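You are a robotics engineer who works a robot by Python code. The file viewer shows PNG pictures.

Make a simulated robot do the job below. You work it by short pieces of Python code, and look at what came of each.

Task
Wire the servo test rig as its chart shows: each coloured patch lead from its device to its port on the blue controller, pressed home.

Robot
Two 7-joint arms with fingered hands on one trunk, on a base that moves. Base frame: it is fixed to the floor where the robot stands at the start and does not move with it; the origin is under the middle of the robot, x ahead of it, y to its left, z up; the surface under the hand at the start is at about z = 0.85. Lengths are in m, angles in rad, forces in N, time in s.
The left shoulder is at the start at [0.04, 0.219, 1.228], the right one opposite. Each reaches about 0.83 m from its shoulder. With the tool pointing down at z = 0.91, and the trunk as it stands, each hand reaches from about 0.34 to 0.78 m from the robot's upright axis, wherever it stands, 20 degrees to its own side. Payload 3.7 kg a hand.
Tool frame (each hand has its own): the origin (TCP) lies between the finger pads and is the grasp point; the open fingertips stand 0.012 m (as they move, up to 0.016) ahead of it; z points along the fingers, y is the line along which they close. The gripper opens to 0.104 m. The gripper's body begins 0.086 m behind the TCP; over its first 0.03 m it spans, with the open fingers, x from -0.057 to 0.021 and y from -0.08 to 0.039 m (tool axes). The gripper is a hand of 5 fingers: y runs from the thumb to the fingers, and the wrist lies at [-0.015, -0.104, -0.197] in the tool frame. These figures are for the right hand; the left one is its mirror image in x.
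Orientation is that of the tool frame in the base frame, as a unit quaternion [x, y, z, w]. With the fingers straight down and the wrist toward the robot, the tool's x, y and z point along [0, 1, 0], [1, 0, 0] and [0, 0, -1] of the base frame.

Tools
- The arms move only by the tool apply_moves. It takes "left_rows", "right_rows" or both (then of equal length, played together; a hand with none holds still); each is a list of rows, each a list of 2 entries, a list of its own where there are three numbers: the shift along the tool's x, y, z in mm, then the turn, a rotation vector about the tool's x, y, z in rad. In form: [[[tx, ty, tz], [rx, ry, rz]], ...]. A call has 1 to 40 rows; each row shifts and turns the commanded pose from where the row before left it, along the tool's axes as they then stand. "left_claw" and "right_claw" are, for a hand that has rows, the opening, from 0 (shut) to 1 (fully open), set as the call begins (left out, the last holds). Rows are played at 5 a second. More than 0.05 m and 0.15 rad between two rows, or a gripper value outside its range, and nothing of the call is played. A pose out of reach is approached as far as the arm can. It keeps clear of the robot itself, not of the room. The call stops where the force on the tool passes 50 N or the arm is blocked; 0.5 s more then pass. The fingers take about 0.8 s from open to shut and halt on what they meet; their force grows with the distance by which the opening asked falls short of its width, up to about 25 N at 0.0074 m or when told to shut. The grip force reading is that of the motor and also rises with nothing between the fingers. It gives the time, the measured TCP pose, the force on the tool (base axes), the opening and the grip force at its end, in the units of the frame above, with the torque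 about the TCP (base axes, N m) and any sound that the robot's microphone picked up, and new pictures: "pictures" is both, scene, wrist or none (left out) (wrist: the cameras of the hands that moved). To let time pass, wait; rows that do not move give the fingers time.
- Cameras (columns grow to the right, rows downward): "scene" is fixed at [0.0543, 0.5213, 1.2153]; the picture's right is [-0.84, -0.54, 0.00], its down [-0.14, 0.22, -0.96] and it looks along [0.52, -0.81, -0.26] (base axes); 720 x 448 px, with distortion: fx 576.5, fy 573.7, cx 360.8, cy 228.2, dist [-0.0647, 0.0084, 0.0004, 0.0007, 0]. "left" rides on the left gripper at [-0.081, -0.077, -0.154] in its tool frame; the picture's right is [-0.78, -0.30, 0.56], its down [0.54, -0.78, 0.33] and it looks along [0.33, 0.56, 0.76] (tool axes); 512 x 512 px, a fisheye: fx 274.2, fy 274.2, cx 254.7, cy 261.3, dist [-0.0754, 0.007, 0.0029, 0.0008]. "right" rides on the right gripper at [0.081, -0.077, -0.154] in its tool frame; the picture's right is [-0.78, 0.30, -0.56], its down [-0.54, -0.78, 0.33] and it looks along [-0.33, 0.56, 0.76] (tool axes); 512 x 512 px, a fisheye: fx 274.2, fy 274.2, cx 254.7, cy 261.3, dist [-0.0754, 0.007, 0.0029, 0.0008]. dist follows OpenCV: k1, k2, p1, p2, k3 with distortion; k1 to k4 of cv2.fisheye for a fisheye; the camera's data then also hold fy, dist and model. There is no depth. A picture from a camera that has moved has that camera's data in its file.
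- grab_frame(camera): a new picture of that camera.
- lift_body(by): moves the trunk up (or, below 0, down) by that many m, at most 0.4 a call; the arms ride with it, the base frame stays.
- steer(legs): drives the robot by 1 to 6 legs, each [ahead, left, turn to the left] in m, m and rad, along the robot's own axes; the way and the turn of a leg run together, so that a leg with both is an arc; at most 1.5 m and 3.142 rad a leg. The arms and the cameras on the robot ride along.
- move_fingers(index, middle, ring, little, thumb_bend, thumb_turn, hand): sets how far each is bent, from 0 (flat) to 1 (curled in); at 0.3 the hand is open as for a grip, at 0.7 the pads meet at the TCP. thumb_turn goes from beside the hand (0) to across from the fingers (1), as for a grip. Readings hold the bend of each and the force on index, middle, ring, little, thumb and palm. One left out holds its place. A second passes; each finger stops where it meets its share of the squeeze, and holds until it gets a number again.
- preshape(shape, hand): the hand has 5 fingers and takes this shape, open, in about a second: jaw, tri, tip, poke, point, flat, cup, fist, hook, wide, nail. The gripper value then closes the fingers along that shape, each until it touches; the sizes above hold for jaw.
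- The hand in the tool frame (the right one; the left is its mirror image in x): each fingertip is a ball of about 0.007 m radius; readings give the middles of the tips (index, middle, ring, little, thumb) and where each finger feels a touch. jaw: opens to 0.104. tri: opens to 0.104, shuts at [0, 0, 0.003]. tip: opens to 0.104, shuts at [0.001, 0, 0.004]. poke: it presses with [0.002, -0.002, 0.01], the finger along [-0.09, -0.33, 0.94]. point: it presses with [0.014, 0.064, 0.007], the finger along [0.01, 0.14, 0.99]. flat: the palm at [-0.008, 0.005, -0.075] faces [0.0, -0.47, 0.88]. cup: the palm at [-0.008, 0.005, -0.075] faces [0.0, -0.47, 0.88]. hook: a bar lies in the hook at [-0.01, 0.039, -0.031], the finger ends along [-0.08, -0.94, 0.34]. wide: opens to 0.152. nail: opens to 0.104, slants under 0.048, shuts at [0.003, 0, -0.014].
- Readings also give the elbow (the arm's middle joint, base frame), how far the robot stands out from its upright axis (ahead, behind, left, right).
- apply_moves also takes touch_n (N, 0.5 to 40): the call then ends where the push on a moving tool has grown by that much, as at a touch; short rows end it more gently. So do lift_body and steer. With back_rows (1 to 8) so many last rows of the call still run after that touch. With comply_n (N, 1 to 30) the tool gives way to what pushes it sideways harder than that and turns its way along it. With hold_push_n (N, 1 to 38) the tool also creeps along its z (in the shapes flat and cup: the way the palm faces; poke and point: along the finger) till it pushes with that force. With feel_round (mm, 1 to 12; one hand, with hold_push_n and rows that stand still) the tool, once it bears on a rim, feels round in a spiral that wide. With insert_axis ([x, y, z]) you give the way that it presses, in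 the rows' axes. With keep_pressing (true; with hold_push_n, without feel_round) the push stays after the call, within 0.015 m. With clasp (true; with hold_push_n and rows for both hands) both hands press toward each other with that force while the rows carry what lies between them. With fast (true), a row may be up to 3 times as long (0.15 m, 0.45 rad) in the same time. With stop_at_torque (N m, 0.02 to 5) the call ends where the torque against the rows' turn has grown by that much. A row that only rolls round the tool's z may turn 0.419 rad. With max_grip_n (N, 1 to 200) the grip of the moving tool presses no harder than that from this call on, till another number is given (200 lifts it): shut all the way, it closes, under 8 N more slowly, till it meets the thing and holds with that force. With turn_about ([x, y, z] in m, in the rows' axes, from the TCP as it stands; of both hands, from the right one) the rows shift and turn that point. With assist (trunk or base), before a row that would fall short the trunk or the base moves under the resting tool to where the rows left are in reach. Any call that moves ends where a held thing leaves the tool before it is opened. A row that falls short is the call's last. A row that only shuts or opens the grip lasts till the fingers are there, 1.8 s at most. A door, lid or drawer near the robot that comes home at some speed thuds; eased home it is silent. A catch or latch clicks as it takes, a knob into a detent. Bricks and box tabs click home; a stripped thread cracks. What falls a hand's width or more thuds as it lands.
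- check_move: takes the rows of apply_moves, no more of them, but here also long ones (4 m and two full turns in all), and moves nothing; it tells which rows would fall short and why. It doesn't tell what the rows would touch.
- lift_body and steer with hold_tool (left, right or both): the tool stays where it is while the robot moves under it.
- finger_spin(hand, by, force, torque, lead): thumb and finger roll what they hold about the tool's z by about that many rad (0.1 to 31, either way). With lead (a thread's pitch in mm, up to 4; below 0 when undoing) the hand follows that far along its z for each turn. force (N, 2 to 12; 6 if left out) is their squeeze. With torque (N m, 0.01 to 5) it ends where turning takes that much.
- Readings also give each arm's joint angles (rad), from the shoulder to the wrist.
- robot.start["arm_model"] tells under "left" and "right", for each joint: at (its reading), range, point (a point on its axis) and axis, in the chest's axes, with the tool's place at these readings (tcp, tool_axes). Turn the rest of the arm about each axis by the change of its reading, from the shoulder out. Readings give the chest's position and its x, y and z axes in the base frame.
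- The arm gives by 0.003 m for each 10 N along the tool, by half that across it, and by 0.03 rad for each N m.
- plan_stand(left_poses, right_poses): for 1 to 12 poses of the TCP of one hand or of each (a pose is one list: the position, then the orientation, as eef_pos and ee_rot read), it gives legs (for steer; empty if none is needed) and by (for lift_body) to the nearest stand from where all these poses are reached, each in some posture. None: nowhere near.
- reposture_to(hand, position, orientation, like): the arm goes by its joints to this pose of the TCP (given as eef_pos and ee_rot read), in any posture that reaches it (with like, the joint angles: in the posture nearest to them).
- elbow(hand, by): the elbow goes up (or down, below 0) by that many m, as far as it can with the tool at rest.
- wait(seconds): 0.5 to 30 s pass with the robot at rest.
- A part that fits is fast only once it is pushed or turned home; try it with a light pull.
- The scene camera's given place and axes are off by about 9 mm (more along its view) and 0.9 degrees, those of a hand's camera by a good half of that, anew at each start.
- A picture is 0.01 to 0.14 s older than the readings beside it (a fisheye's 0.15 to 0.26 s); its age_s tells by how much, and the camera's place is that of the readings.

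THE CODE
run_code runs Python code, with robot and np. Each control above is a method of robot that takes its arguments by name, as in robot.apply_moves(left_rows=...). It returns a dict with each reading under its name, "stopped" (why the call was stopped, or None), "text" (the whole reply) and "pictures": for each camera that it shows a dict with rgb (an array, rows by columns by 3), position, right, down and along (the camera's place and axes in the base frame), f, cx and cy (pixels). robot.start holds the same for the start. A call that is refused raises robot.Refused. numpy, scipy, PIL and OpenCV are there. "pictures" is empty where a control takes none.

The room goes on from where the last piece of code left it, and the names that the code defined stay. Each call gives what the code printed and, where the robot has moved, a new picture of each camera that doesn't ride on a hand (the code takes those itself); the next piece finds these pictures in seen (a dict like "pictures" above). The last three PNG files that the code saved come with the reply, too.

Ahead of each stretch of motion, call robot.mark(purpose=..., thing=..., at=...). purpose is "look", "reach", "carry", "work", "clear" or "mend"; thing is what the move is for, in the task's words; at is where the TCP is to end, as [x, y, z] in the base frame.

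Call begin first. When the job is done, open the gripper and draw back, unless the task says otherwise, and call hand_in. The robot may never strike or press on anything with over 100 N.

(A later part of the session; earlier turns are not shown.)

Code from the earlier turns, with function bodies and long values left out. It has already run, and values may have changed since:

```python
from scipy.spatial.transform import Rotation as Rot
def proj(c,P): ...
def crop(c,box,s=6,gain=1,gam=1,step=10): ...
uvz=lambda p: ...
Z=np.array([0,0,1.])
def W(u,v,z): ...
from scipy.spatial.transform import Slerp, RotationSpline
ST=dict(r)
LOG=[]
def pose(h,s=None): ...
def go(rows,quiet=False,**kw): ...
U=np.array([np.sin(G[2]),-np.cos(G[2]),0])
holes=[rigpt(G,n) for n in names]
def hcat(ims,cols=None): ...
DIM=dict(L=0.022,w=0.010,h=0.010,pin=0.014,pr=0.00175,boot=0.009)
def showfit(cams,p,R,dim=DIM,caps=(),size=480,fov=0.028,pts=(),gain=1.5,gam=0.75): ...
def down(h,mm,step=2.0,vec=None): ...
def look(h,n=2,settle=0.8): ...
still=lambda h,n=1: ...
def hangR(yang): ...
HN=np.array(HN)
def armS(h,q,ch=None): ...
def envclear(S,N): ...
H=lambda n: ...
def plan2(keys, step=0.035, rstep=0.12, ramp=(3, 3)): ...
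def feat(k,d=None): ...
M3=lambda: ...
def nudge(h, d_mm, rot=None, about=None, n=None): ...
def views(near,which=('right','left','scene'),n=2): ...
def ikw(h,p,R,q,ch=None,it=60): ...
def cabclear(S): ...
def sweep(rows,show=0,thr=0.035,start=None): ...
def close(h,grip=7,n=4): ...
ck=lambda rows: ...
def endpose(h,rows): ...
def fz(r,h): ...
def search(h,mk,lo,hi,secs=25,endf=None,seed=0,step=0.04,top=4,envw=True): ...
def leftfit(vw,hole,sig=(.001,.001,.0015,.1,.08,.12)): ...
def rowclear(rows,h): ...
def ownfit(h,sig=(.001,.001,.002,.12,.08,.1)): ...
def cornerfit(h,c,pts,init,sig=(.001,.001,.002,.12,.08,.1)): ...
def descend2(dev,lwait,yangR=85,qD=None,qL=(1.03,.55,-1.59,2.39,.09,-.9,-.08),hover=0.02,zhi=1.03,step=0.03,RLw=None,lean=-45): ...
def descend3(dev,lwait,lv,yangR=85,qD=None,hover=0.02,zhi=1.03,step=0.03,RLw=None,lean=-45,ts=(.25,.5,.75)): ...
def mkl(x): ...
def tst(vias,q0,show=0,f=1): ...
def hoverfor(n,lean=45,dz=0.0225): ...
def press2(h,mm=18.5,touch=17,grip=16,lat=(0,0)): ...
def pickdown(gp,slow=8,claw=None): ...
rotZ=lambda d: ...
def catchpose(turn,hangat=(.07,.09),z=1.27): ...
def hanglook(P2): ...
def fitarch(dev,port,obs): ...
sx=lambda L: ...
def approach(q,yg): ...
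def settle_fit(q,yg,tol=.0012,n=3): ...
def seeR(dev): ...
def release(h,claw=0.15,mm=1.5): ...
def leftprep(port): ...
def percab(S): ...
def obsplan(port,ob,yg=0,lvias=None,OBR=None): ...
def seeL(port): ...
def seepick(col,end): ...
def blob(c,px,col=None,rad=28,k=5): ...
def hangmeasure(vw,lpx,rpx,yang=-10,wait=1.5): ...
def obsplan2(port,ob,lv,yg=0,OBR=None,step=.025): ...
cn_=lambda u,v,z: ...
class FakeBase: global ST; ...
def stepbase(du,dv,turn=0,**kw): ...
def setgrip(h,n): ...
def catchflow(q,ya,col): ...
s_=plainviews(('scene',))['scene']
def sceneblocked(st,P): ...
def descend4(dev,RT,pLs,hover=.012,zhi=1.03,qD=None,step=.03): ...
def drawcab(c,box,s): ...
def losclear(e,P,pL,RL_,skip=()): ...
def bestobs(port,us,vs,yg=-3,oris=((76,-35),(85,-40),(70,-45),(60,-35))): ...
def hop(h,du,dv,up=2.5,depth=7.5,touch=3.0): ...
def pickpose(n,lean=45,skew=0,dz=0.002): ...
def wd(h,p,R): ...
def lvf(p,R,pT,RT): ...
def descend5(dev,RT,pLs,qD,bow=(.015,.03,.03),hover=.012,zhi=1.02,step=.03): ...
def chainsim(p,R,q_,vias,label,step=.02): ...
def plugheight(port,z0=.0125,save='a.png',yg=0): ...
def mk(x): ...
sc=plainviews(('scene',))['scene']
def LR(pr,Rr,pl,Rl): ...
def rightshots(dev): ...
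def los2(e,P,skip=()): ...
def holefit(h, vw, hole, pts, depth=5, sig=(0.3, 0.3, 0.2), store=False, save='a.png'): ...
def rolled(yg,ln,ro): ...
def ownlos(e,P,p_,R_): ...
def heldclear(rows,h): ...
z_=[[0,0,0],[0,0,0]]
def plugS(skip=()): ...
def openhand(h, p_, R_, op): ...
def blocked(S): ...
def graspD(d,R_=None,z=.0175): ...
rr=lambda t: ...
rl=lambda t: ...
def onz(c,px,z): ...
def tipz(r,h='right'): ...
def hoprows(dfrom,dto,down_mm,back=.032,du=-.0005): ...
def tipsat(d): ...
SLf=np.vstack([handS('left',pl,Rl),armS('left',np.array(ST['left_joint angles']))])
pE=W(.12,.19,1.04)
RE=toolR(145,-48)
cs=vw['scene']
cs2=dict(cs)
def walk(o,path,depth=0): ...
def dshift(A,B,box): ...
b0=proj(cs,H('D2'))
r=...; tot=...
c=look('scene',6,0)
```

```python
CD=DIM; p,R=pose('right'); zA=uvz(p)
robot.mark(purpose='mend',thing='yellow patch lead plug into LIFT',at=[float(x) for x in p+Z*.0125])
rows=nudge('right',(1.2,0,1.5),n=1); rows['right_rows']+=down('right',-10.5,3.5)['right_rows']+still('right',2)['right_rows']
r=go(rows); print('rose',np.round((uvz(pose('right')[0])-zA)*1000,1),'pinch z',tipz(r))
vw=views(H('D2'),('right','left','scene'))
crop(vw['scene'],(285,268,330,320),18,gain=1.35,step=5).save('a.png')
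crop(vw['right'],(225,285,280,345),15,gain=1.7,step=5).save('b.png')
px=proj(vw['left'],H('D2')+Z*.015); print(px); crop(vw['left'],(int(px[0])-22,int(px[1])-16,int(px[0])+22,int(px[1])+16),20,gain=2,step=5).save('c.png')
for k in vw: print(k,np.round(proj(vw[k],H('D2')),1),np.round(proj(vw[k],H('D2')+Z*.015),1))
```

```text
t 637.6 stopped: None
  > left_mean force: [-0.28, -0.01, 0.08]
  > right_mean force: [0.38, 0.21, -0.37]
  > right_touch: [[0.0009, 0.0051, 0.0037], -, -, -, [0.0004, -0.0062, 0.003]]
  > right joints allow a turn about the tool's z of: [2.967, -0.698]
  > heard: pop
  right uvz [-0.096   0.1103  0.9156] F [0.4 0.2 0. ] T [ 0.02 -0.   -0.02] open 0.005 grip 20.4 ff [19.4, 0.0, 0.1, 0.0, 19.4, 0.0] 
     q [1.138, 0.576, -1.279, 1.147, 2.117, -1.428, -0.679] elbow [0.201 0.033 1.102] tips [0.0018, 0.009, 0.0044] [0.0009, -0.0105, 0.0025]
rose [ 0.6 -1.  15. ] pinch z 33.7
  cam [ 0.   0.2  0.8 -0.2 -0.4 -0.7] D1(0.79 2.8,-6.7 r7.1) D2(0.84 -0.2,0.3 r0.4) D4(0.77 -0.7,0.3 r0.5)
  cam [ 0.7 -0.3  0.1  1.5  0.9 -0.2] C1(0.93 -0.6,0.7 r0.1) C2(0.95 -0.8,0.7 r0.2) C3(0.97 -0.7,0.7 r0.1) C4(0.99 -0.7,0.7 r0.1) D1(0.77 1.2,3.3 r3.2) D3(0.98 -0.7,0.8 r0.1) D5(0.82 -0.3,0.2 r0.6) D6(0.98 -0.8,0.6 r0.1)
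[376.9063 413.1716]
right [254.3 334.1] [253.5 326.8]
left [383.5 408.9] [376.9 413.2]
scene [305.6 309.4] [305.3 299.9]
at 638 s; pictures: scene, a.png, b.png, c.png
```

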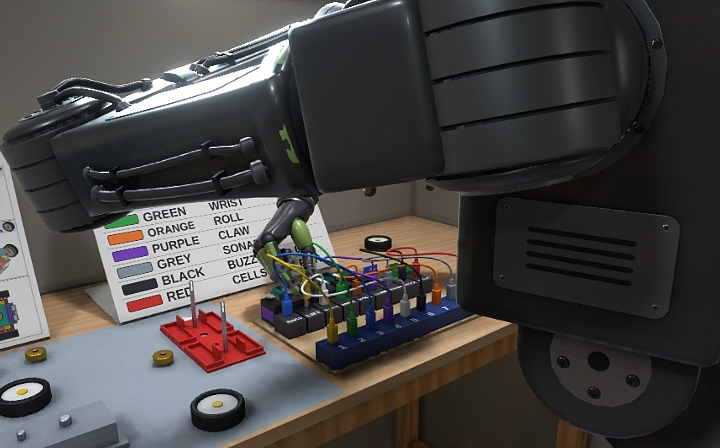

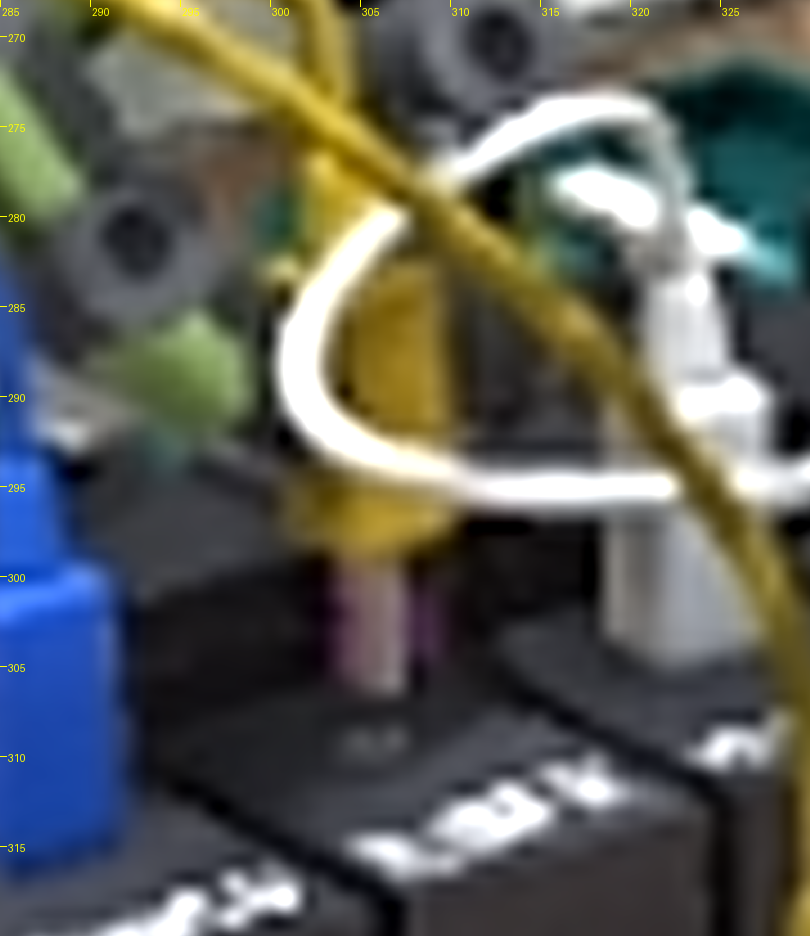

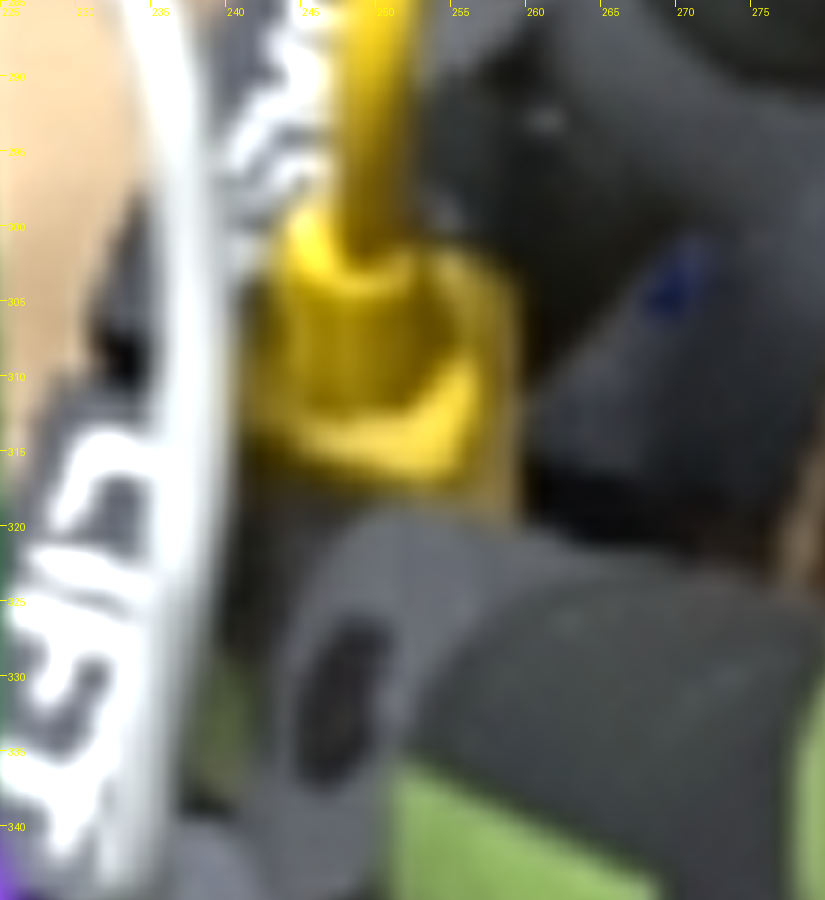

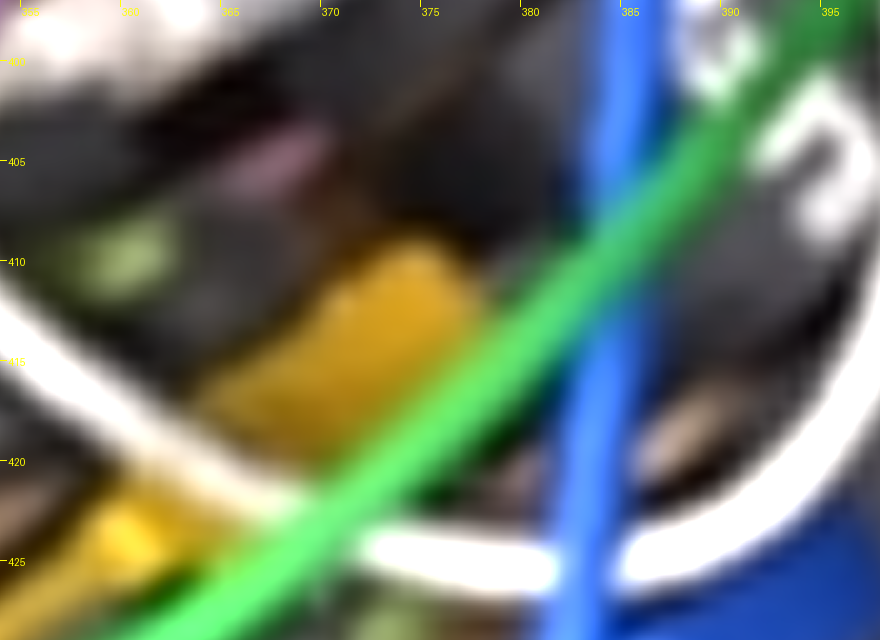

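```python
vw2={k:vw[k] for k in('right','scene')}
q0=H('D2')+Z*.0297; Rq0=hangR(182)
for k in((1,1,-1),(1,-1,-1),(-1,1,-1),(-1,-1,-1),'boot','rear'): print(k,np.round(proj(vw['right'],q0+Rq0@feat(k)),1))
for k in('tip','neck','rear'): print(k,np.round(proj(vw['scene'],q0+Rq0@feat(k)),1))
hcat(showfit([vw['right'],vw['scene'],vw['left']],q0,Rq0,CD,size=600,fov=0.032,gain=1.5,pts=holes)).save('a.png')
```

```text
(1, 1, -1) [247.1 303.6]
(1, -1, -1) [242.4 316.1]
(-1, 1, -1) [261.  307.2]
(-1, -1, -1) [256.6 319.9]
boot [251. 305.]
rear [251.7 311.4]
tip [305.5 306. ]
neck [305.2 297.6]
rear [304.7 283.4]
at 638 s; pictures: a.png
```

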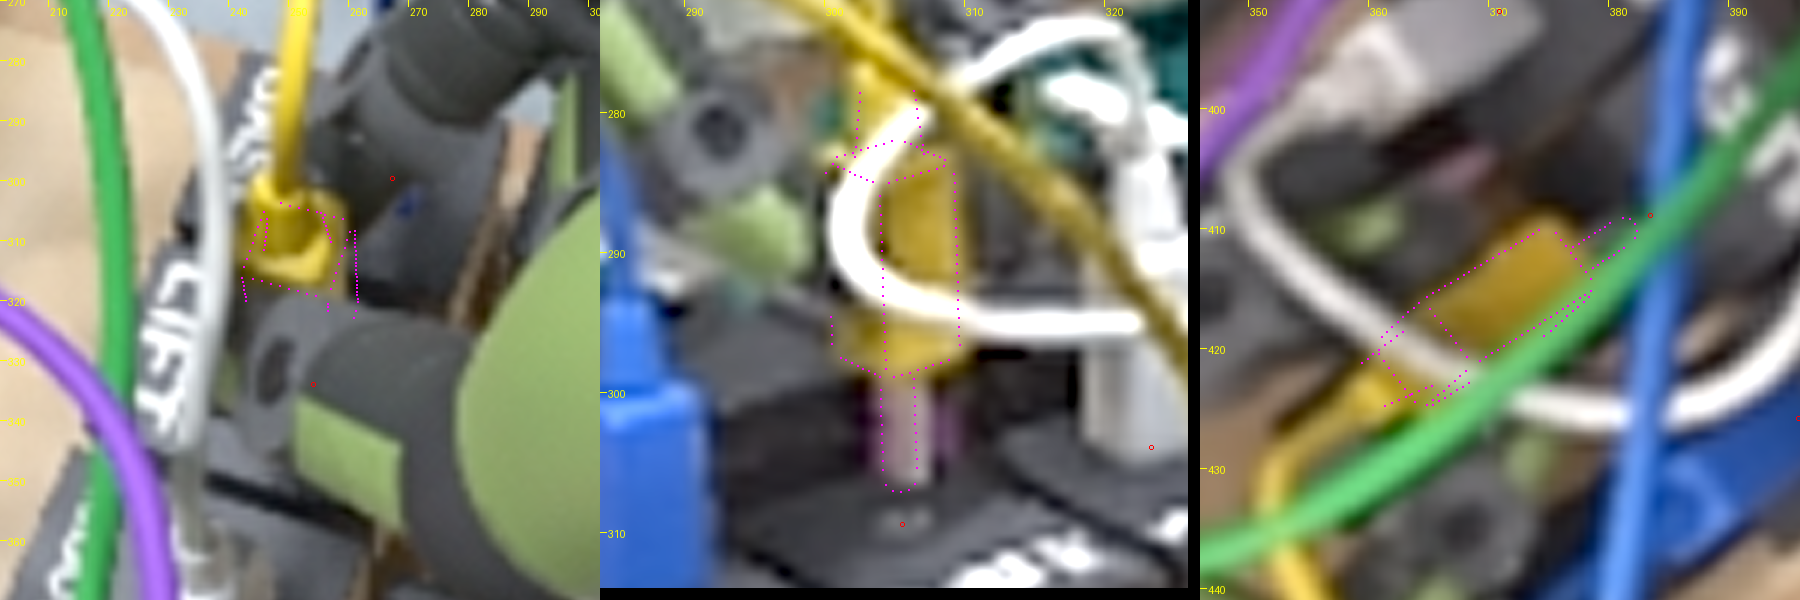

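```python
p,R=pose('right'); zB=uvz(p); print(zB)
robot.mark(purpose='mend',thing='yellow patch lead plug into LIFT',at=[float(x) for x in p-Z*.02])
rows=nudge('right',(-.2,.9,-1.0),n=1); rows['right_rows']+=down('right',9.0,1.5)['right_rows']
r=go(rows,touch_n=3.0); print('went',np.round((uvz(pose('right')[0])-zB)*1000,1),'pinch z',tipz(r))
vw=views(H('D2'),('right','scene'))
crop(vw['scene'],(285,268,330,320),18,gain=1.35,step=5).save('a.png')
crop(vw['right'],(225,285,280,345),15,gain=1.7,step=5).save('b.png'); print(uvz(pose('right')[0]),np.round(M3()@ST['right_contact_force'],1))
```

```text
[-0.0968  0.1099  0.9156]
t 639.5 stopped: None
  > right_touch: [[0.0011, 0.0053, 0.0039], -, -, -, [0.0012, -0.0064, 0.0024]]
  > right joints allow a turn about the tool's z of: [2.793, -0.698]
  right uvz [-0.0964  0.1142  0.907 ] F [-0.7  0.7  2.1] T [-0.02  0.04 -0.03] open 0.0051 grip 20.4 ff [20.4, 0.0, 0.0, 0.1, 19.8, 0.0] 
     q [1.126, 0.56, -1.278, 1.112, 2.112, -1.431, -0.705] elbow [0.195 0.033 1.098] tips [0.0018, 0.009, 0.0044] [0.0007, -0.011, 0.0022]
went [ 0.3  4.3 -8.6] pinch z 25.2
  cam [ 0.1 -0.9  0.7  0.9  0.  -0.1] D1(0.73 10.2,-16.2 r20.5) D2(0.86 -0.7,2.2 r0.7) D4(0.78 -0.2,1.7 r0.0)
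[-0.0963  0.1127  0.9056] [-0.7  0.7  2.1]
at 640 s; pictures: scene, a.png, b.png
```

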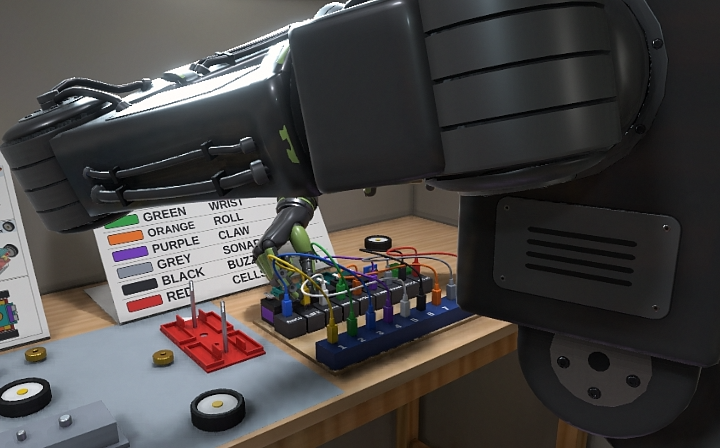

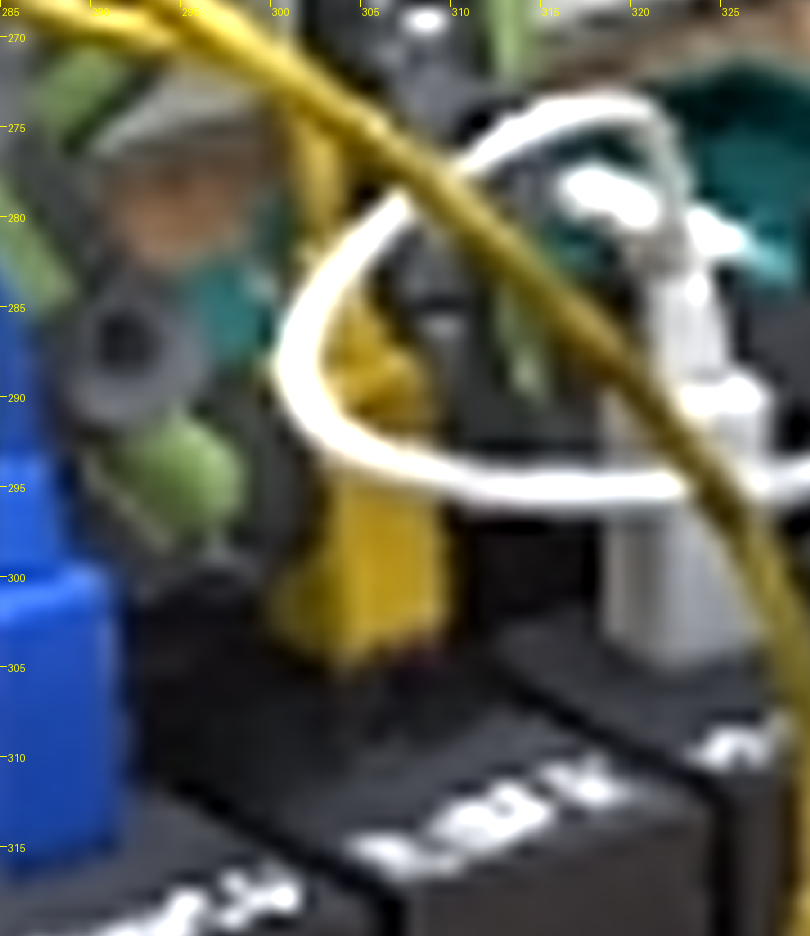

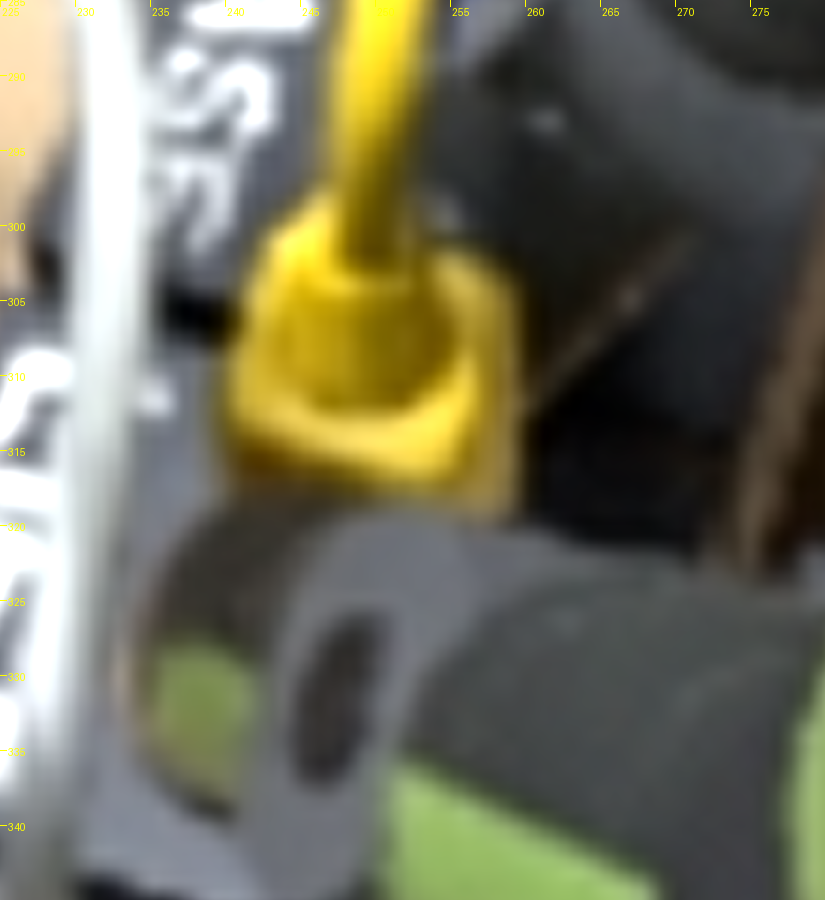

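```python
r=press2('right',mm=19.0,touch=20,grip=20,lat=(1.0,-.3)); print('pinch z',tipz(r),None if 'right_mean force' not in r else np.round(M3()@np.array(r['right_mean force']),1))
def d2check(save='a.png'):
    c=look('scene',6,0); print('D2 vs before',dshift(sc['rgb'],c['rgb'],(b0[0]-2,b0[1]-3,b0[0]+5,b0[1]+3.5)))
    crop(c,(272,270,345,325),16,gain=1.35,step=5).save(save); return c
cP=d2check()
```

```text
t 642.9 stopped: None
  > left_mean force: [-0.19, 0.0, -0.01]
  > right_mean force: [-1.39, -0.62, 16.85]
  > right_touch: [[0.0018, 0.0053, 0.0031], -, -, -, [0.002, -0.0055, 0.0026]]
  > right joints allow a turn about the tool's z of: [2.793, -0.524]
  > heard: snap
  right uvz [-0.0968  0.1136  0.895 ] F [ 0.5 -1.1 16.9] T [-0.04  0.02  0.  ] open 0.0058 grip 20.0 ff [21.5, 0.1, 0.0, 0.1, 22.8, 0.0] 
     q [1.105, 0.543, -1.272, 1.072, 2.105, -1.433, -0.74] elbow [0.188 0.03  1.092] tips [0.0019, 0.009, 0.0038] [0.0021, -0.0111, 0.0021]
went [ -0.5   0.8 -10.6]
pinch z 13.9 [ 1.  -1.2 16.8]
D2 vs before (array([-0.1 ,  0.09]), 3.6)
at 643 s; pictures: scene, a.png
```

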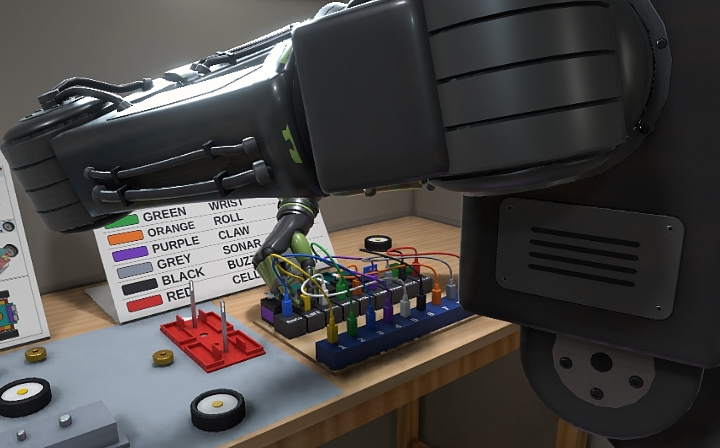

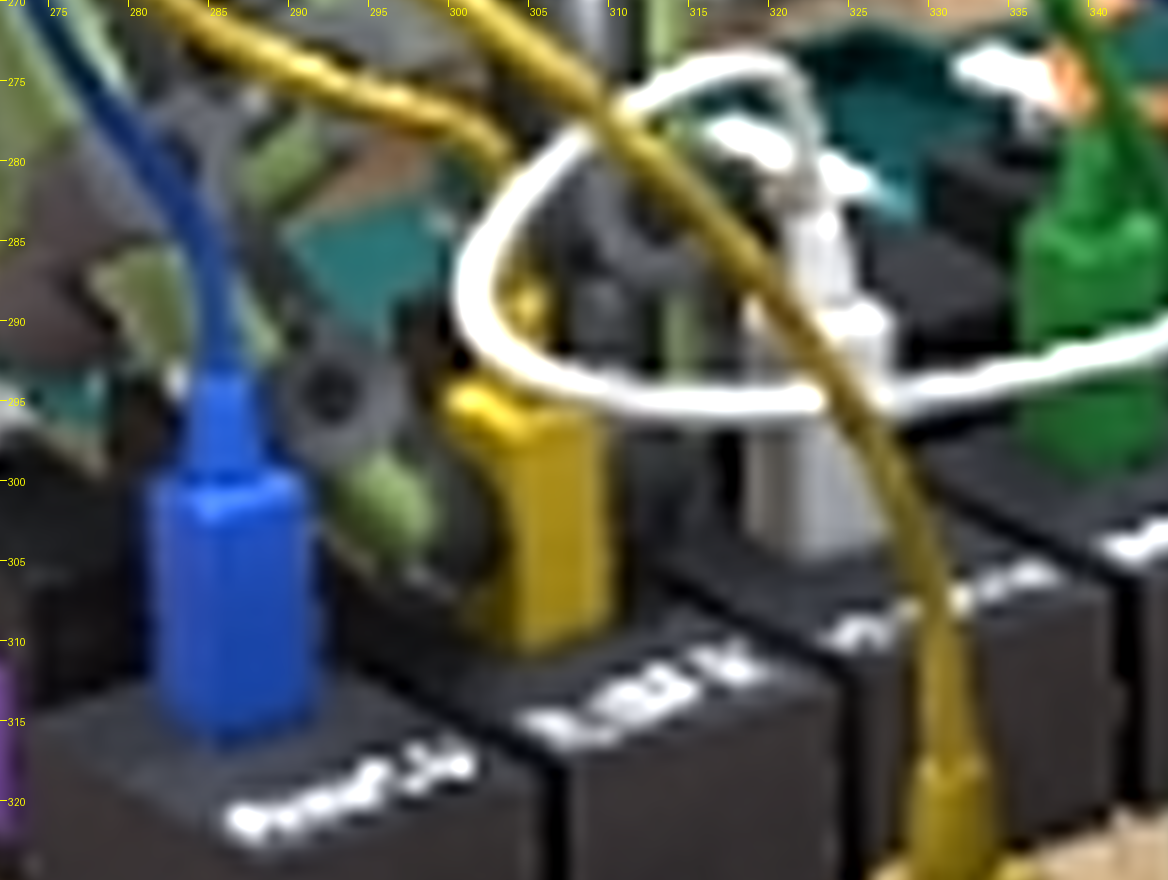

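```python
robot.mark(purpose='work',thing='yellow patch lead plug at LIFT (light pull)',at=[float(x) for x in pose('right')[0]+Z*.003])
tot=0
for it in range(6):
    f=fz(r,'right')
    if f<-2.6: break
    mm=10.0 if it==0 else min(max((f+3.6)/2.3,.7),2.5); tot+=mm
    rows=down('right',-mm,3.0); rows['right_rows']+=still('right',3)['right_rows']; r=go(rows,quiet=True)
    hd=[l for l in r['text'].split('\n') if l.startswith('heard')]
    print('up %.1f'%mm,np.round(M3()@np.array(r['right_mean force']),1),'inst',r['right_contact_force'][2],'pinch z',tipz(r),hd)
    if hd or tipz(r)>18.5: break
print(tot); cQ=d2check()
```

```text
up 10.0 [-1.4 -0.5  1.8] inst 1.3 pinch z 14.1 []
up 2.3 [-0.8 -1.2 -2.9] inst -4.1 pinch z 14.4 []
12.339130434782609
D2 vs before (array([ 0.2 , -0.04]), 3.7)
at 645 s; pictures: scene, a.png
```

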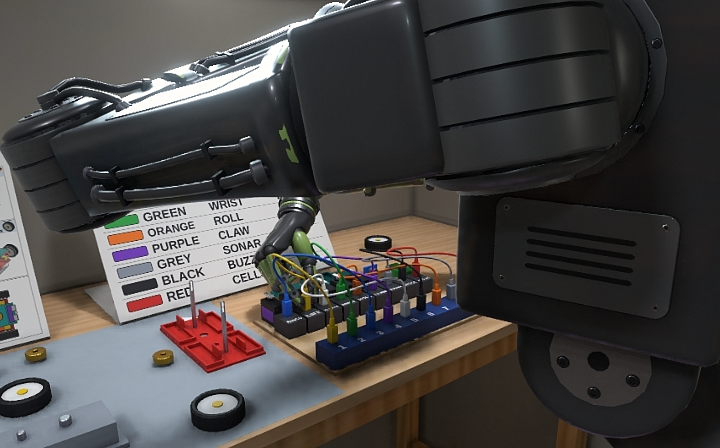

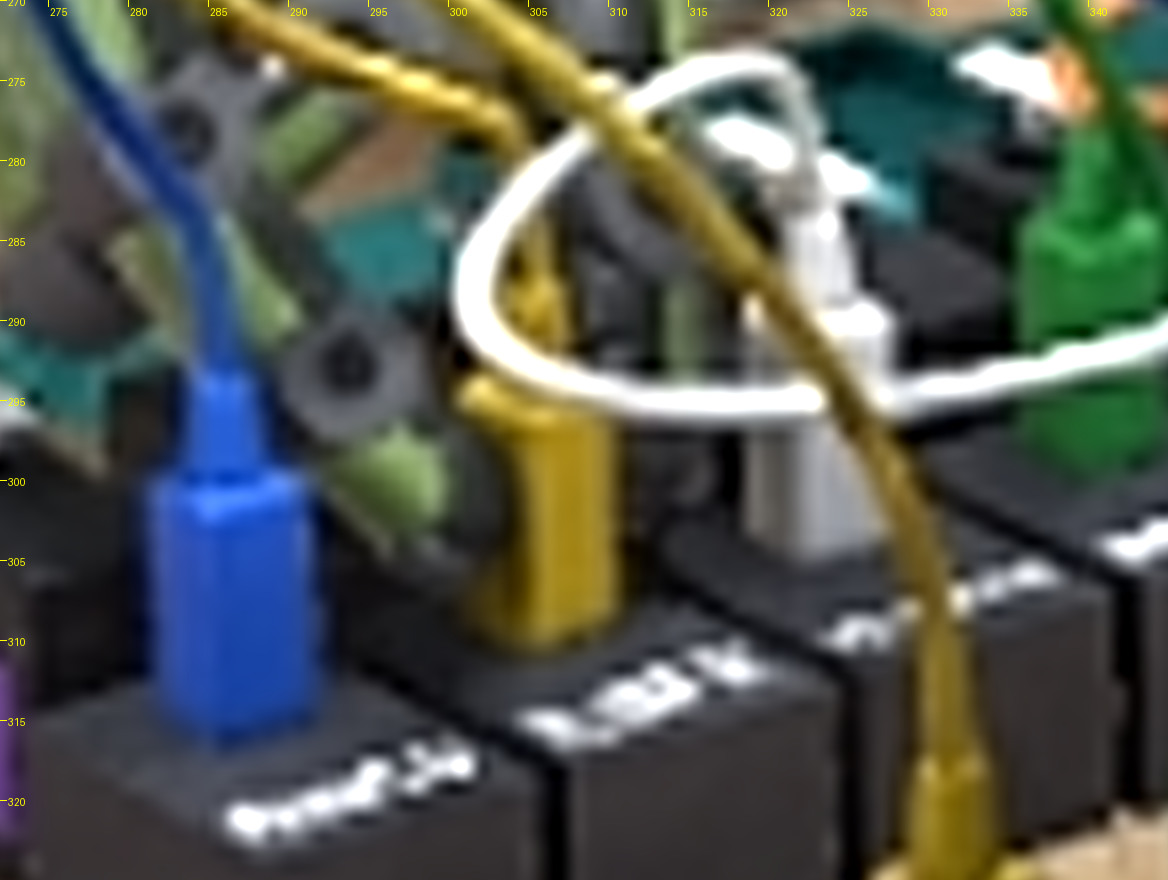

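```python
for k in ['D1','D2','D3','D4','D5','D6']:
    bb=proj(cs,H(k)); bt=proj(cs,H(k)+Z*.0225); bo=proj(cs,H(k)+Z*.028)
    print(k,'base',*dshift(sc['rgb'],cs2['rgb'],(bb[0]-5,bb[1]-3,bb[0]+5,bb[1]+3.5)),'| shoulder',*dshift(sc['rgb'],cs2['rgb'],(bt[0]-5,bt[1]-2,bt[0]+3,bt[1]+3)),'| boot',*dshift(sc['rgb'],cs2['rgb'],(bo[0]-3.5,bo[1]-3,bo[0]+1.5,bo[1]+2)))
ims=[crop(o,(330,272,352,303),26,gain=1.6,step=5) for o in(s_,sc,cs2)]
hcat(ims).save('a.png')
```

```text
D1 base [-0.12  0.07] 1.3 | shoulder [-0.33  0.26] 2.0 | boot [-0.31 -0.03] 3.0
D2 base [-0.14 -0.66] 2.8 | shoulder [-0.63  0.37] 7.5 | boot [-0.2   0.33] 9.8
D3 base [ 0.11 -0.04] 2.9 | shoulder [ 0.93 -0.28] 14.5 | boot [-0.16 -0.46] 8.8
D4 base [-0.05 -0.02] 1.8 | shoulder [-0.  -0.3] 2.9 | boot [-0.   -0.09] 2.8
D5 base [-0.04 -0.02] 0.9 | shoulder [0.11 0.35] 4.3 | boot [-0.12 -0.01] 5.5
D6 base [-0.   -0.21] 2.0 | shoulder [0.14 0.23] 6.1 | boot [0.77 0.53] 10.2
at 645 s; pictures: a.png
```

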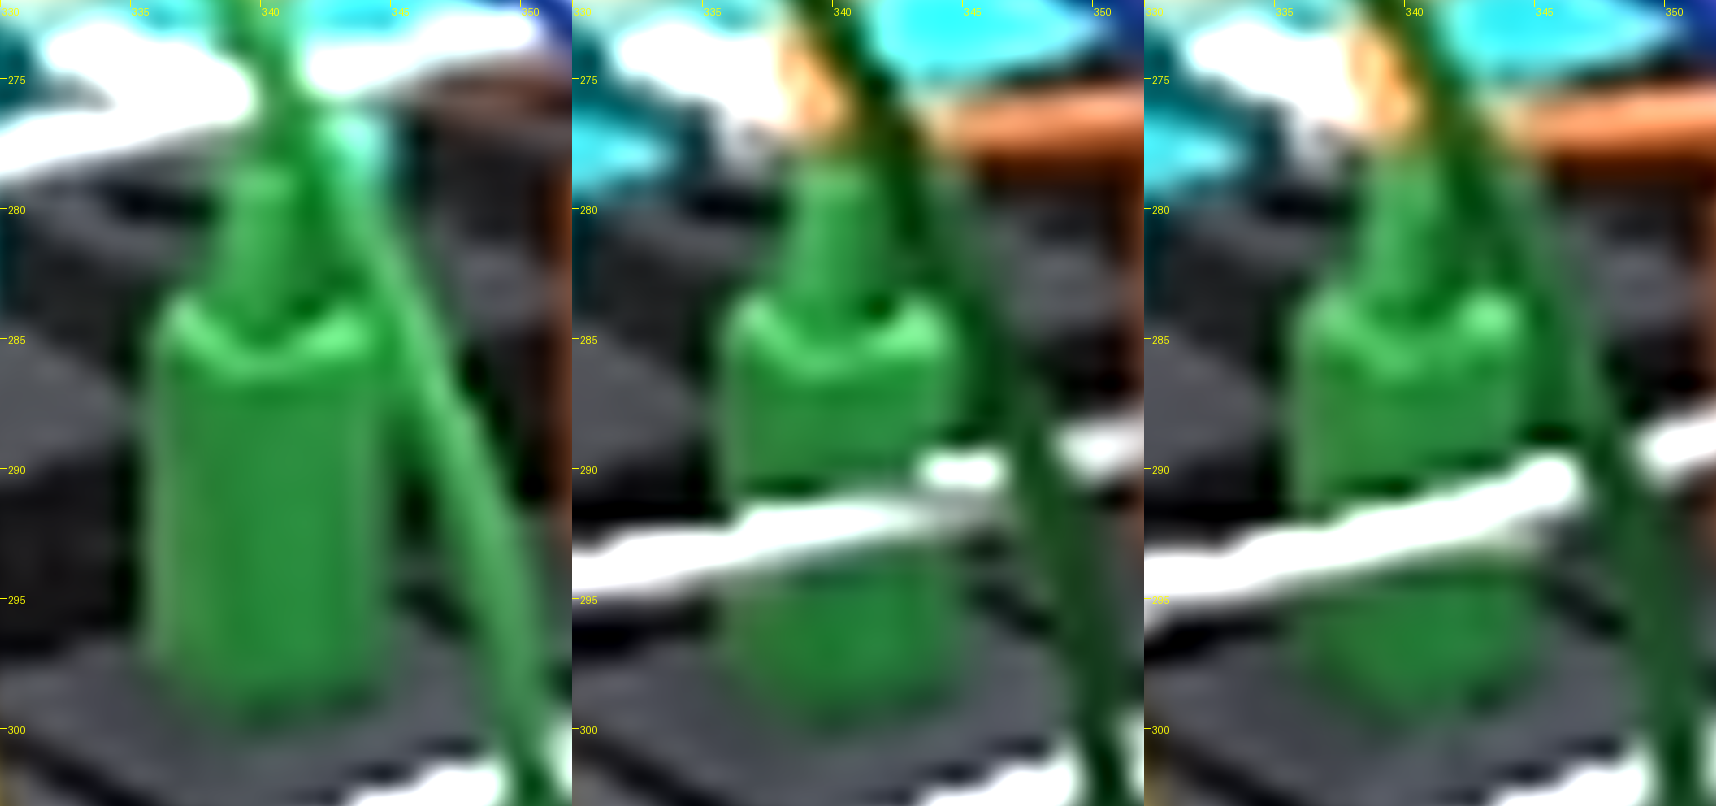

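```python
p,R=pose('right'); print(uvz(p)); R6=Rot.from_rotvec(Z*np.radians(-5)).as_matrix()@R; zt=R[:,2]; zt6=R6[:,2]; back=.032
b=W(-.0321,.1116,.8997); a=p; Rm=Slerp([0,1],Rot.from_matrix([R,R6]))(.5).as_matrix()
vias=[(a-zt*back*.6,R),(a+U*.004-zt*back*1.05,R),((a+b)/2-zt*back*1.15,Rm),(b-U*.003-zt6*back*.97,R6),(b-zt6*back*.55,R6),(b,R6)]
rows=plan2(dict(right=vias),step=.012,ramp=(1,2)); st=sweep(rows,thr=.02); print(ck(rows)); print(rowclear(rows,'right')); print(np.round(M3()@R6,2))
```

```text
[-0.0962  0.1122  0.8967]
  rows 12 near: [(0.001, 'r:lead', 'green', 'thumb', 11), (0.01, 'r:dev', 'index', 11), (0.01, 'r:horn', 'little', 11), (0.012, 'r:servo', 'thumb', 0)]
  end right [ 1.07  0.76 -1.27  1.23  2.16 -1.39 -0.73] elbow [0.26 0.01 1.1 ] min margin 0.52
every row is in reach
[(0.003, 'ye', 'ind'), (0.007, 'ye', 'ind'), (0.013, 'ye', 'ind'), (0.016, 'ye', 'ind'), (0.017, 'wh', 'thu'), (0.018, 'wh', 'ind'), (0.016, 'gr', 'thu'), (0.015, 'gr', 'thu'), (0.01, 'gr', 'ind'), (0.005, 'gr', 'ind'), (0.002, 'gr', 'ind'), (0.001, 'gr', 'thu')]
[[-0.04 -1.   -0.03]
 [-0.79  0.05 -0.61]
 [ 0.62 -0.   -0.79]]
at 645 s; pictures: scene
```

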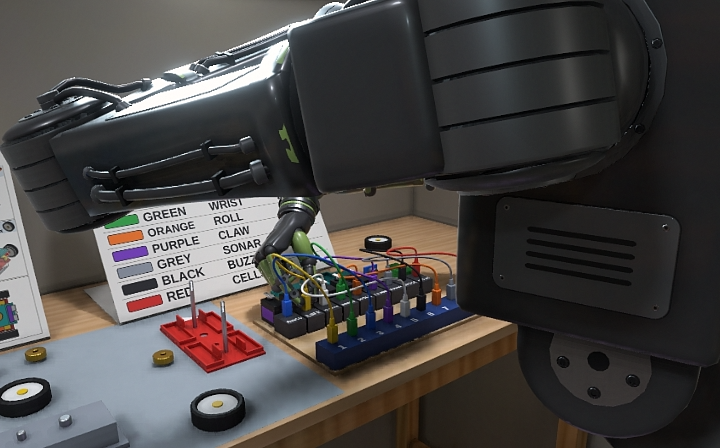

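```python
rows['right_rows']=[[list(map(float,R.T@(M3().T@np.array([-.4,-.6,-1.5])))),[0,0,0]],z_]+rows['right_rows']
robot.mark(purpose='reach',thing='green patch lead plug at WRIST (light pull)',at=[float(x) for x in b])
r=go(rows,right_claw=0.125)
vw=tipsat('D4'); print(uvz(pose('right')[0])); cR2=d2check()
```

```text
t 648.4 stopped: None
  > right_touch: [[0.0, 0.0272, -0.0079], -, -, -, -]
  > right joints allow a turn about the tool's z of: [3.316, -0.873]
  right uvz [-0.0318  0.1116  0.8994] F [1.2 0.8 1.3] T [-0.03  0.01  0.01] open 0.0136 grip 0.2 ff [1.0, 0.0, 0.0, 0.0, 0.0, 0.1] 
     q [1.07, 0.759, -1.269, 1.241, 2.152, -1.391, -0.726] elbow [0.255 0.009 1.103] tips [0.0001, 0.0137, 0.0037] [-0.0003, -0.0147, 0.0031]
  cam [ 1.6 -0.4 -0.2  0.1  0.9 -0.4] D6(0.77 -3.1,0.8 r0.7) D8(0.84 -2.3,-0.7 r0.6)
tips [array([-14.1,   1.1,  15.9]), array([14.3,  0.4, 16.1])]
[-0.0317  0.1094  0.8982]
D2 vs before (array([-0.01, -0.06]), 1.3)
at 648 s; pictures: scene, b.png, a.png
```

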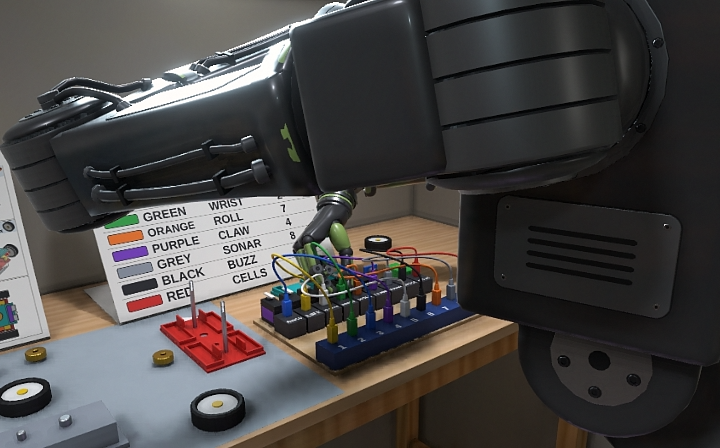

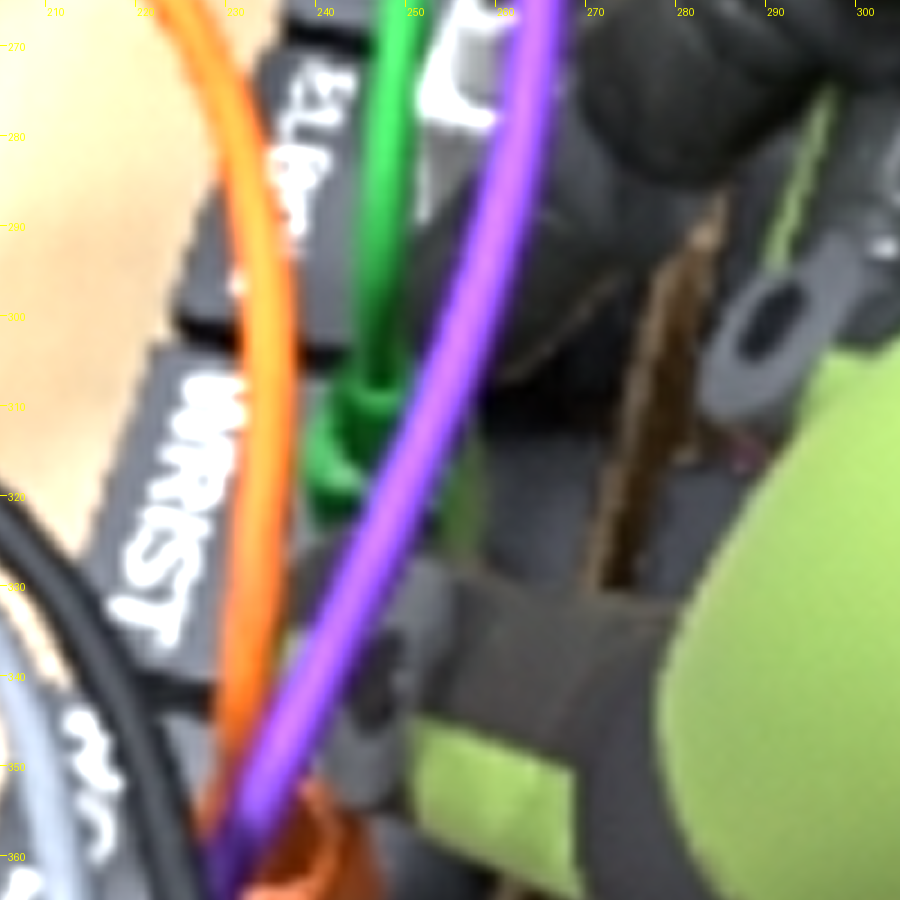

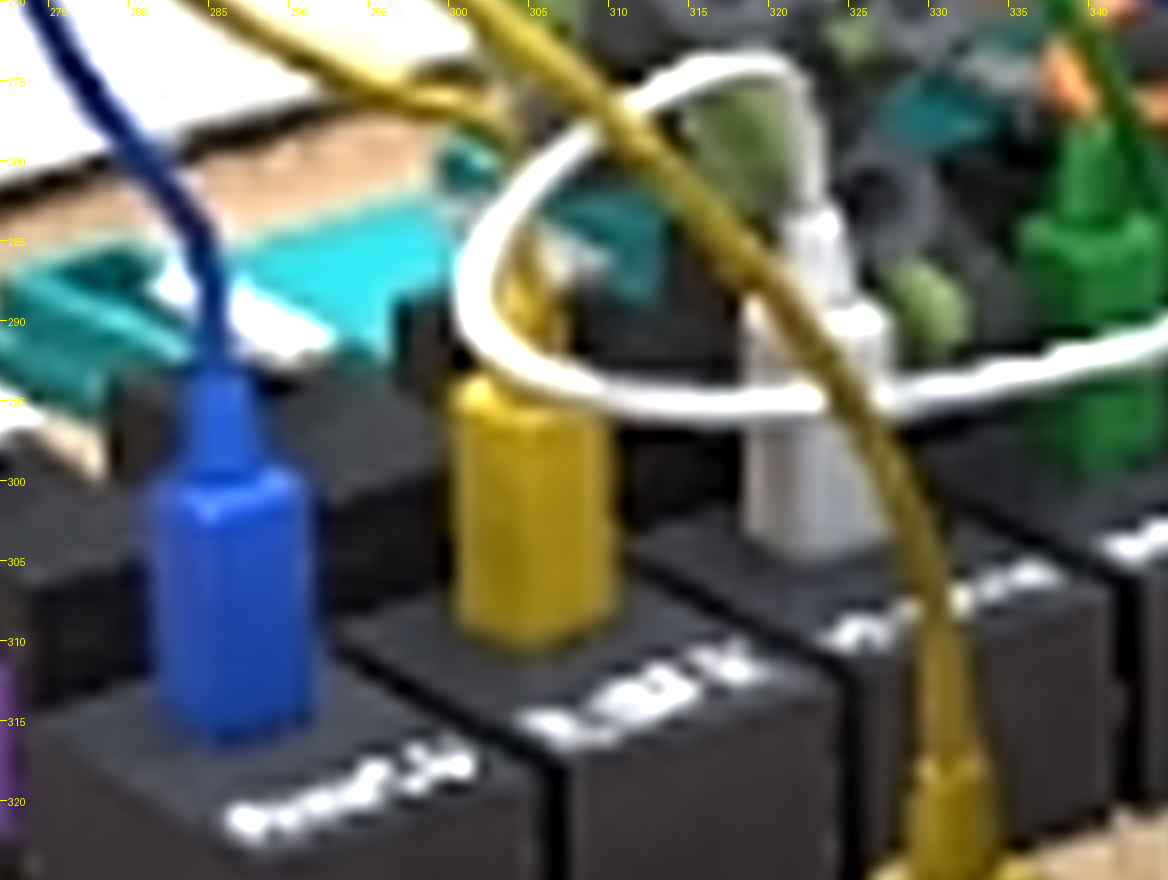

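```python
robot.mark(purpose='work',thing='green patch lead plug at WRIST (light pull)',at=[float(x) for x in pose('right')[0]+Z*.001])
r=close('right',14,4); zc=tipz(r); print('pinch z',zc); tot=0
for it in range(5):
    f=fz(r,'right')
    if f<-2.6: break
    mm=min(max((f+3.8)/2.2,.7),2.0); tot+=mm
    rows=down('right',-mm,3.0); rows['right_rows']+=still('right',3)['right_rows']; r=go(rows,quiet=True)
    hd=[l for l in r['text'].split('\n') if l.startswith('heard')]
    print('up %.1f'%mm,np.round(M3()@np.array(r['right_mean force']),1),'inst',r['right_contact_force'][2],'pinch z',tipz(r),hd)
    if hd or tipz(r)>zc+3.5: break
c=look('scene',6,0); bb=proj(cs,H('D4')); print(tot,'D4 vs before',dshift(sc['rgb'],c['rgb'],(bb[0]-2,bb[1]-3,bb[0]+5,bb[1]+3.5)))
hcat([crop(o,(330,272,352,303),26,gain=1.6,step=5) for o in(sc,c)]).save('a.png')
```

```text
right open 0.0076 ff [11.7, 0.0, 0.0, 0.0, 12.4, 0.0] tips [0.0009, 0.0104, 0.0043] [0.001, -0.0111, 0.0025] F [-0.04, -0.59, 0.1] ['right_touch: [[0.001, 0.0054, 0.005], -, -, -, [0.0004, -0.0056, 0.0025]]']
pinch z 16.8
up 1.8 [ 0.2 -1.  -3.4] inst -3.9 pinch z 17.4 []
1.7727272727272725 D4 vs before (array([0.01, 0.02]), 3.8)
at 651 s; pictures: scene, a.png
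```

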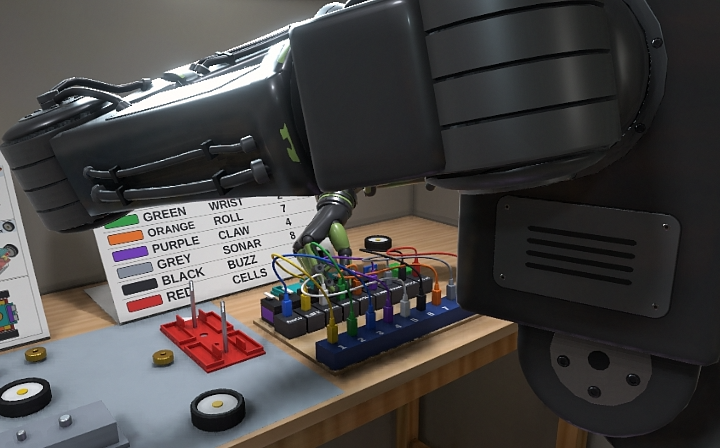

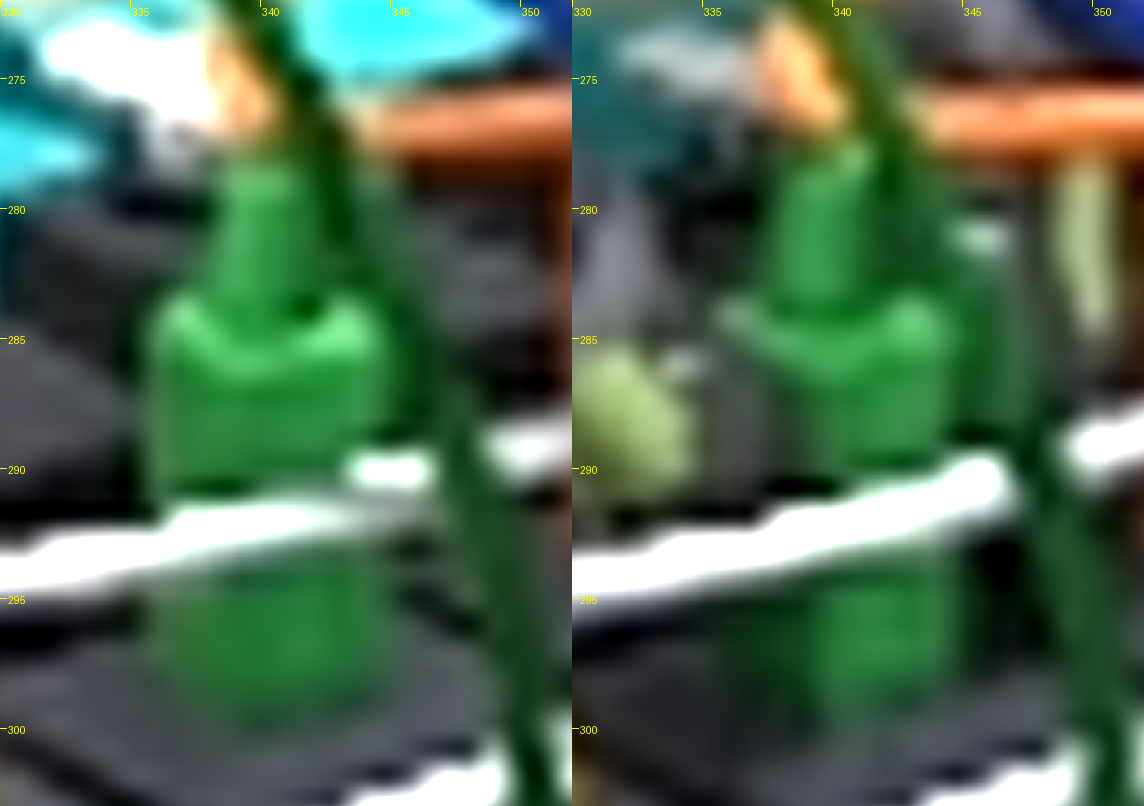

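```python
p,R=pose('right'); zt=R[:,2]
rowsA=plan2(dict(right=[(p-zt*.018,R),(p-zt*.035,R),(W(-.018,.155,.958),R)]),step=.02,ramp=(2,1)); stA=sweep(rowsA,thr=.03); print(ck(rowsA))
sr=Slerp([0,1],Rot.from_matrix([R,RE]))
for t,pp in((0,W(-.018,.155,.958)),(.3,W(.02,.17,.992)),(.7,W(.075,.183,1.022)),(1,pE)):
    R_=sr(t).as_matrix(); qq,ok=ikw('right',pp,R_,np.array(ST['right_joint angles'])); S=np.vstack([openhand('right',pp,R_,.035),armS('right',qq)]); N=np.r_[HN,['arm']*(len(S)-len(HN))]
    print(ok,np.round(qq,2),sorted(envclear(S,N))[:2],cabclear(S)[:2],(np.linalg.norm(S[:,None,:3]-SLf[None,:,:3],axis=2)-S[:,None,3]-SLf[None,:,3]).min().round(3))
```

```text
rows 6 near: [(0.002, 'r:lead', 'green', 'index', 0), (0.014, 'r:dev', 'index', 0), (0.014, 'r:servo', 'index', 0), (0.015, 'r:horn', 'little', 0)]
  end right [ 1.21  0.71 -1.24  1.05  2.18 -1.57 -0.74] elbow [0.24 0.03 1.13] min margin 0.44
every row is in reach
True [ 1.2   0.71 -1.24  1.05  2.18 -1.57 -0.74] [(0.051, 'horn', 'index'), (0.051, 'sonar', 'thumb')] (0.029, 'black') 0.113
True [ 1.22  0.83 -1.2   1.07  2.25 -1.57 -0.64] [(0.08, 'sonar', 'thumb'), (0.082, 'chart4', 'wrist')] (0.058, 'black') 0.128
True [ 1.2   0.99 -1.15  1.09  2.32 -1.55 -0.53] [(0.091, 'chart2', 'little'), (0.093, 'chart3', 'little')] (0.102, 'black') 0.145
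True [ 1.18  1.1  -1.11  1.09  2.38 -1.53 -0.46] [(0.102, 'chart3', 'little'), (0.106, 'chart2', 'little')] (0.134, 'black') 0.151
at 651 s; pictures: scene
```

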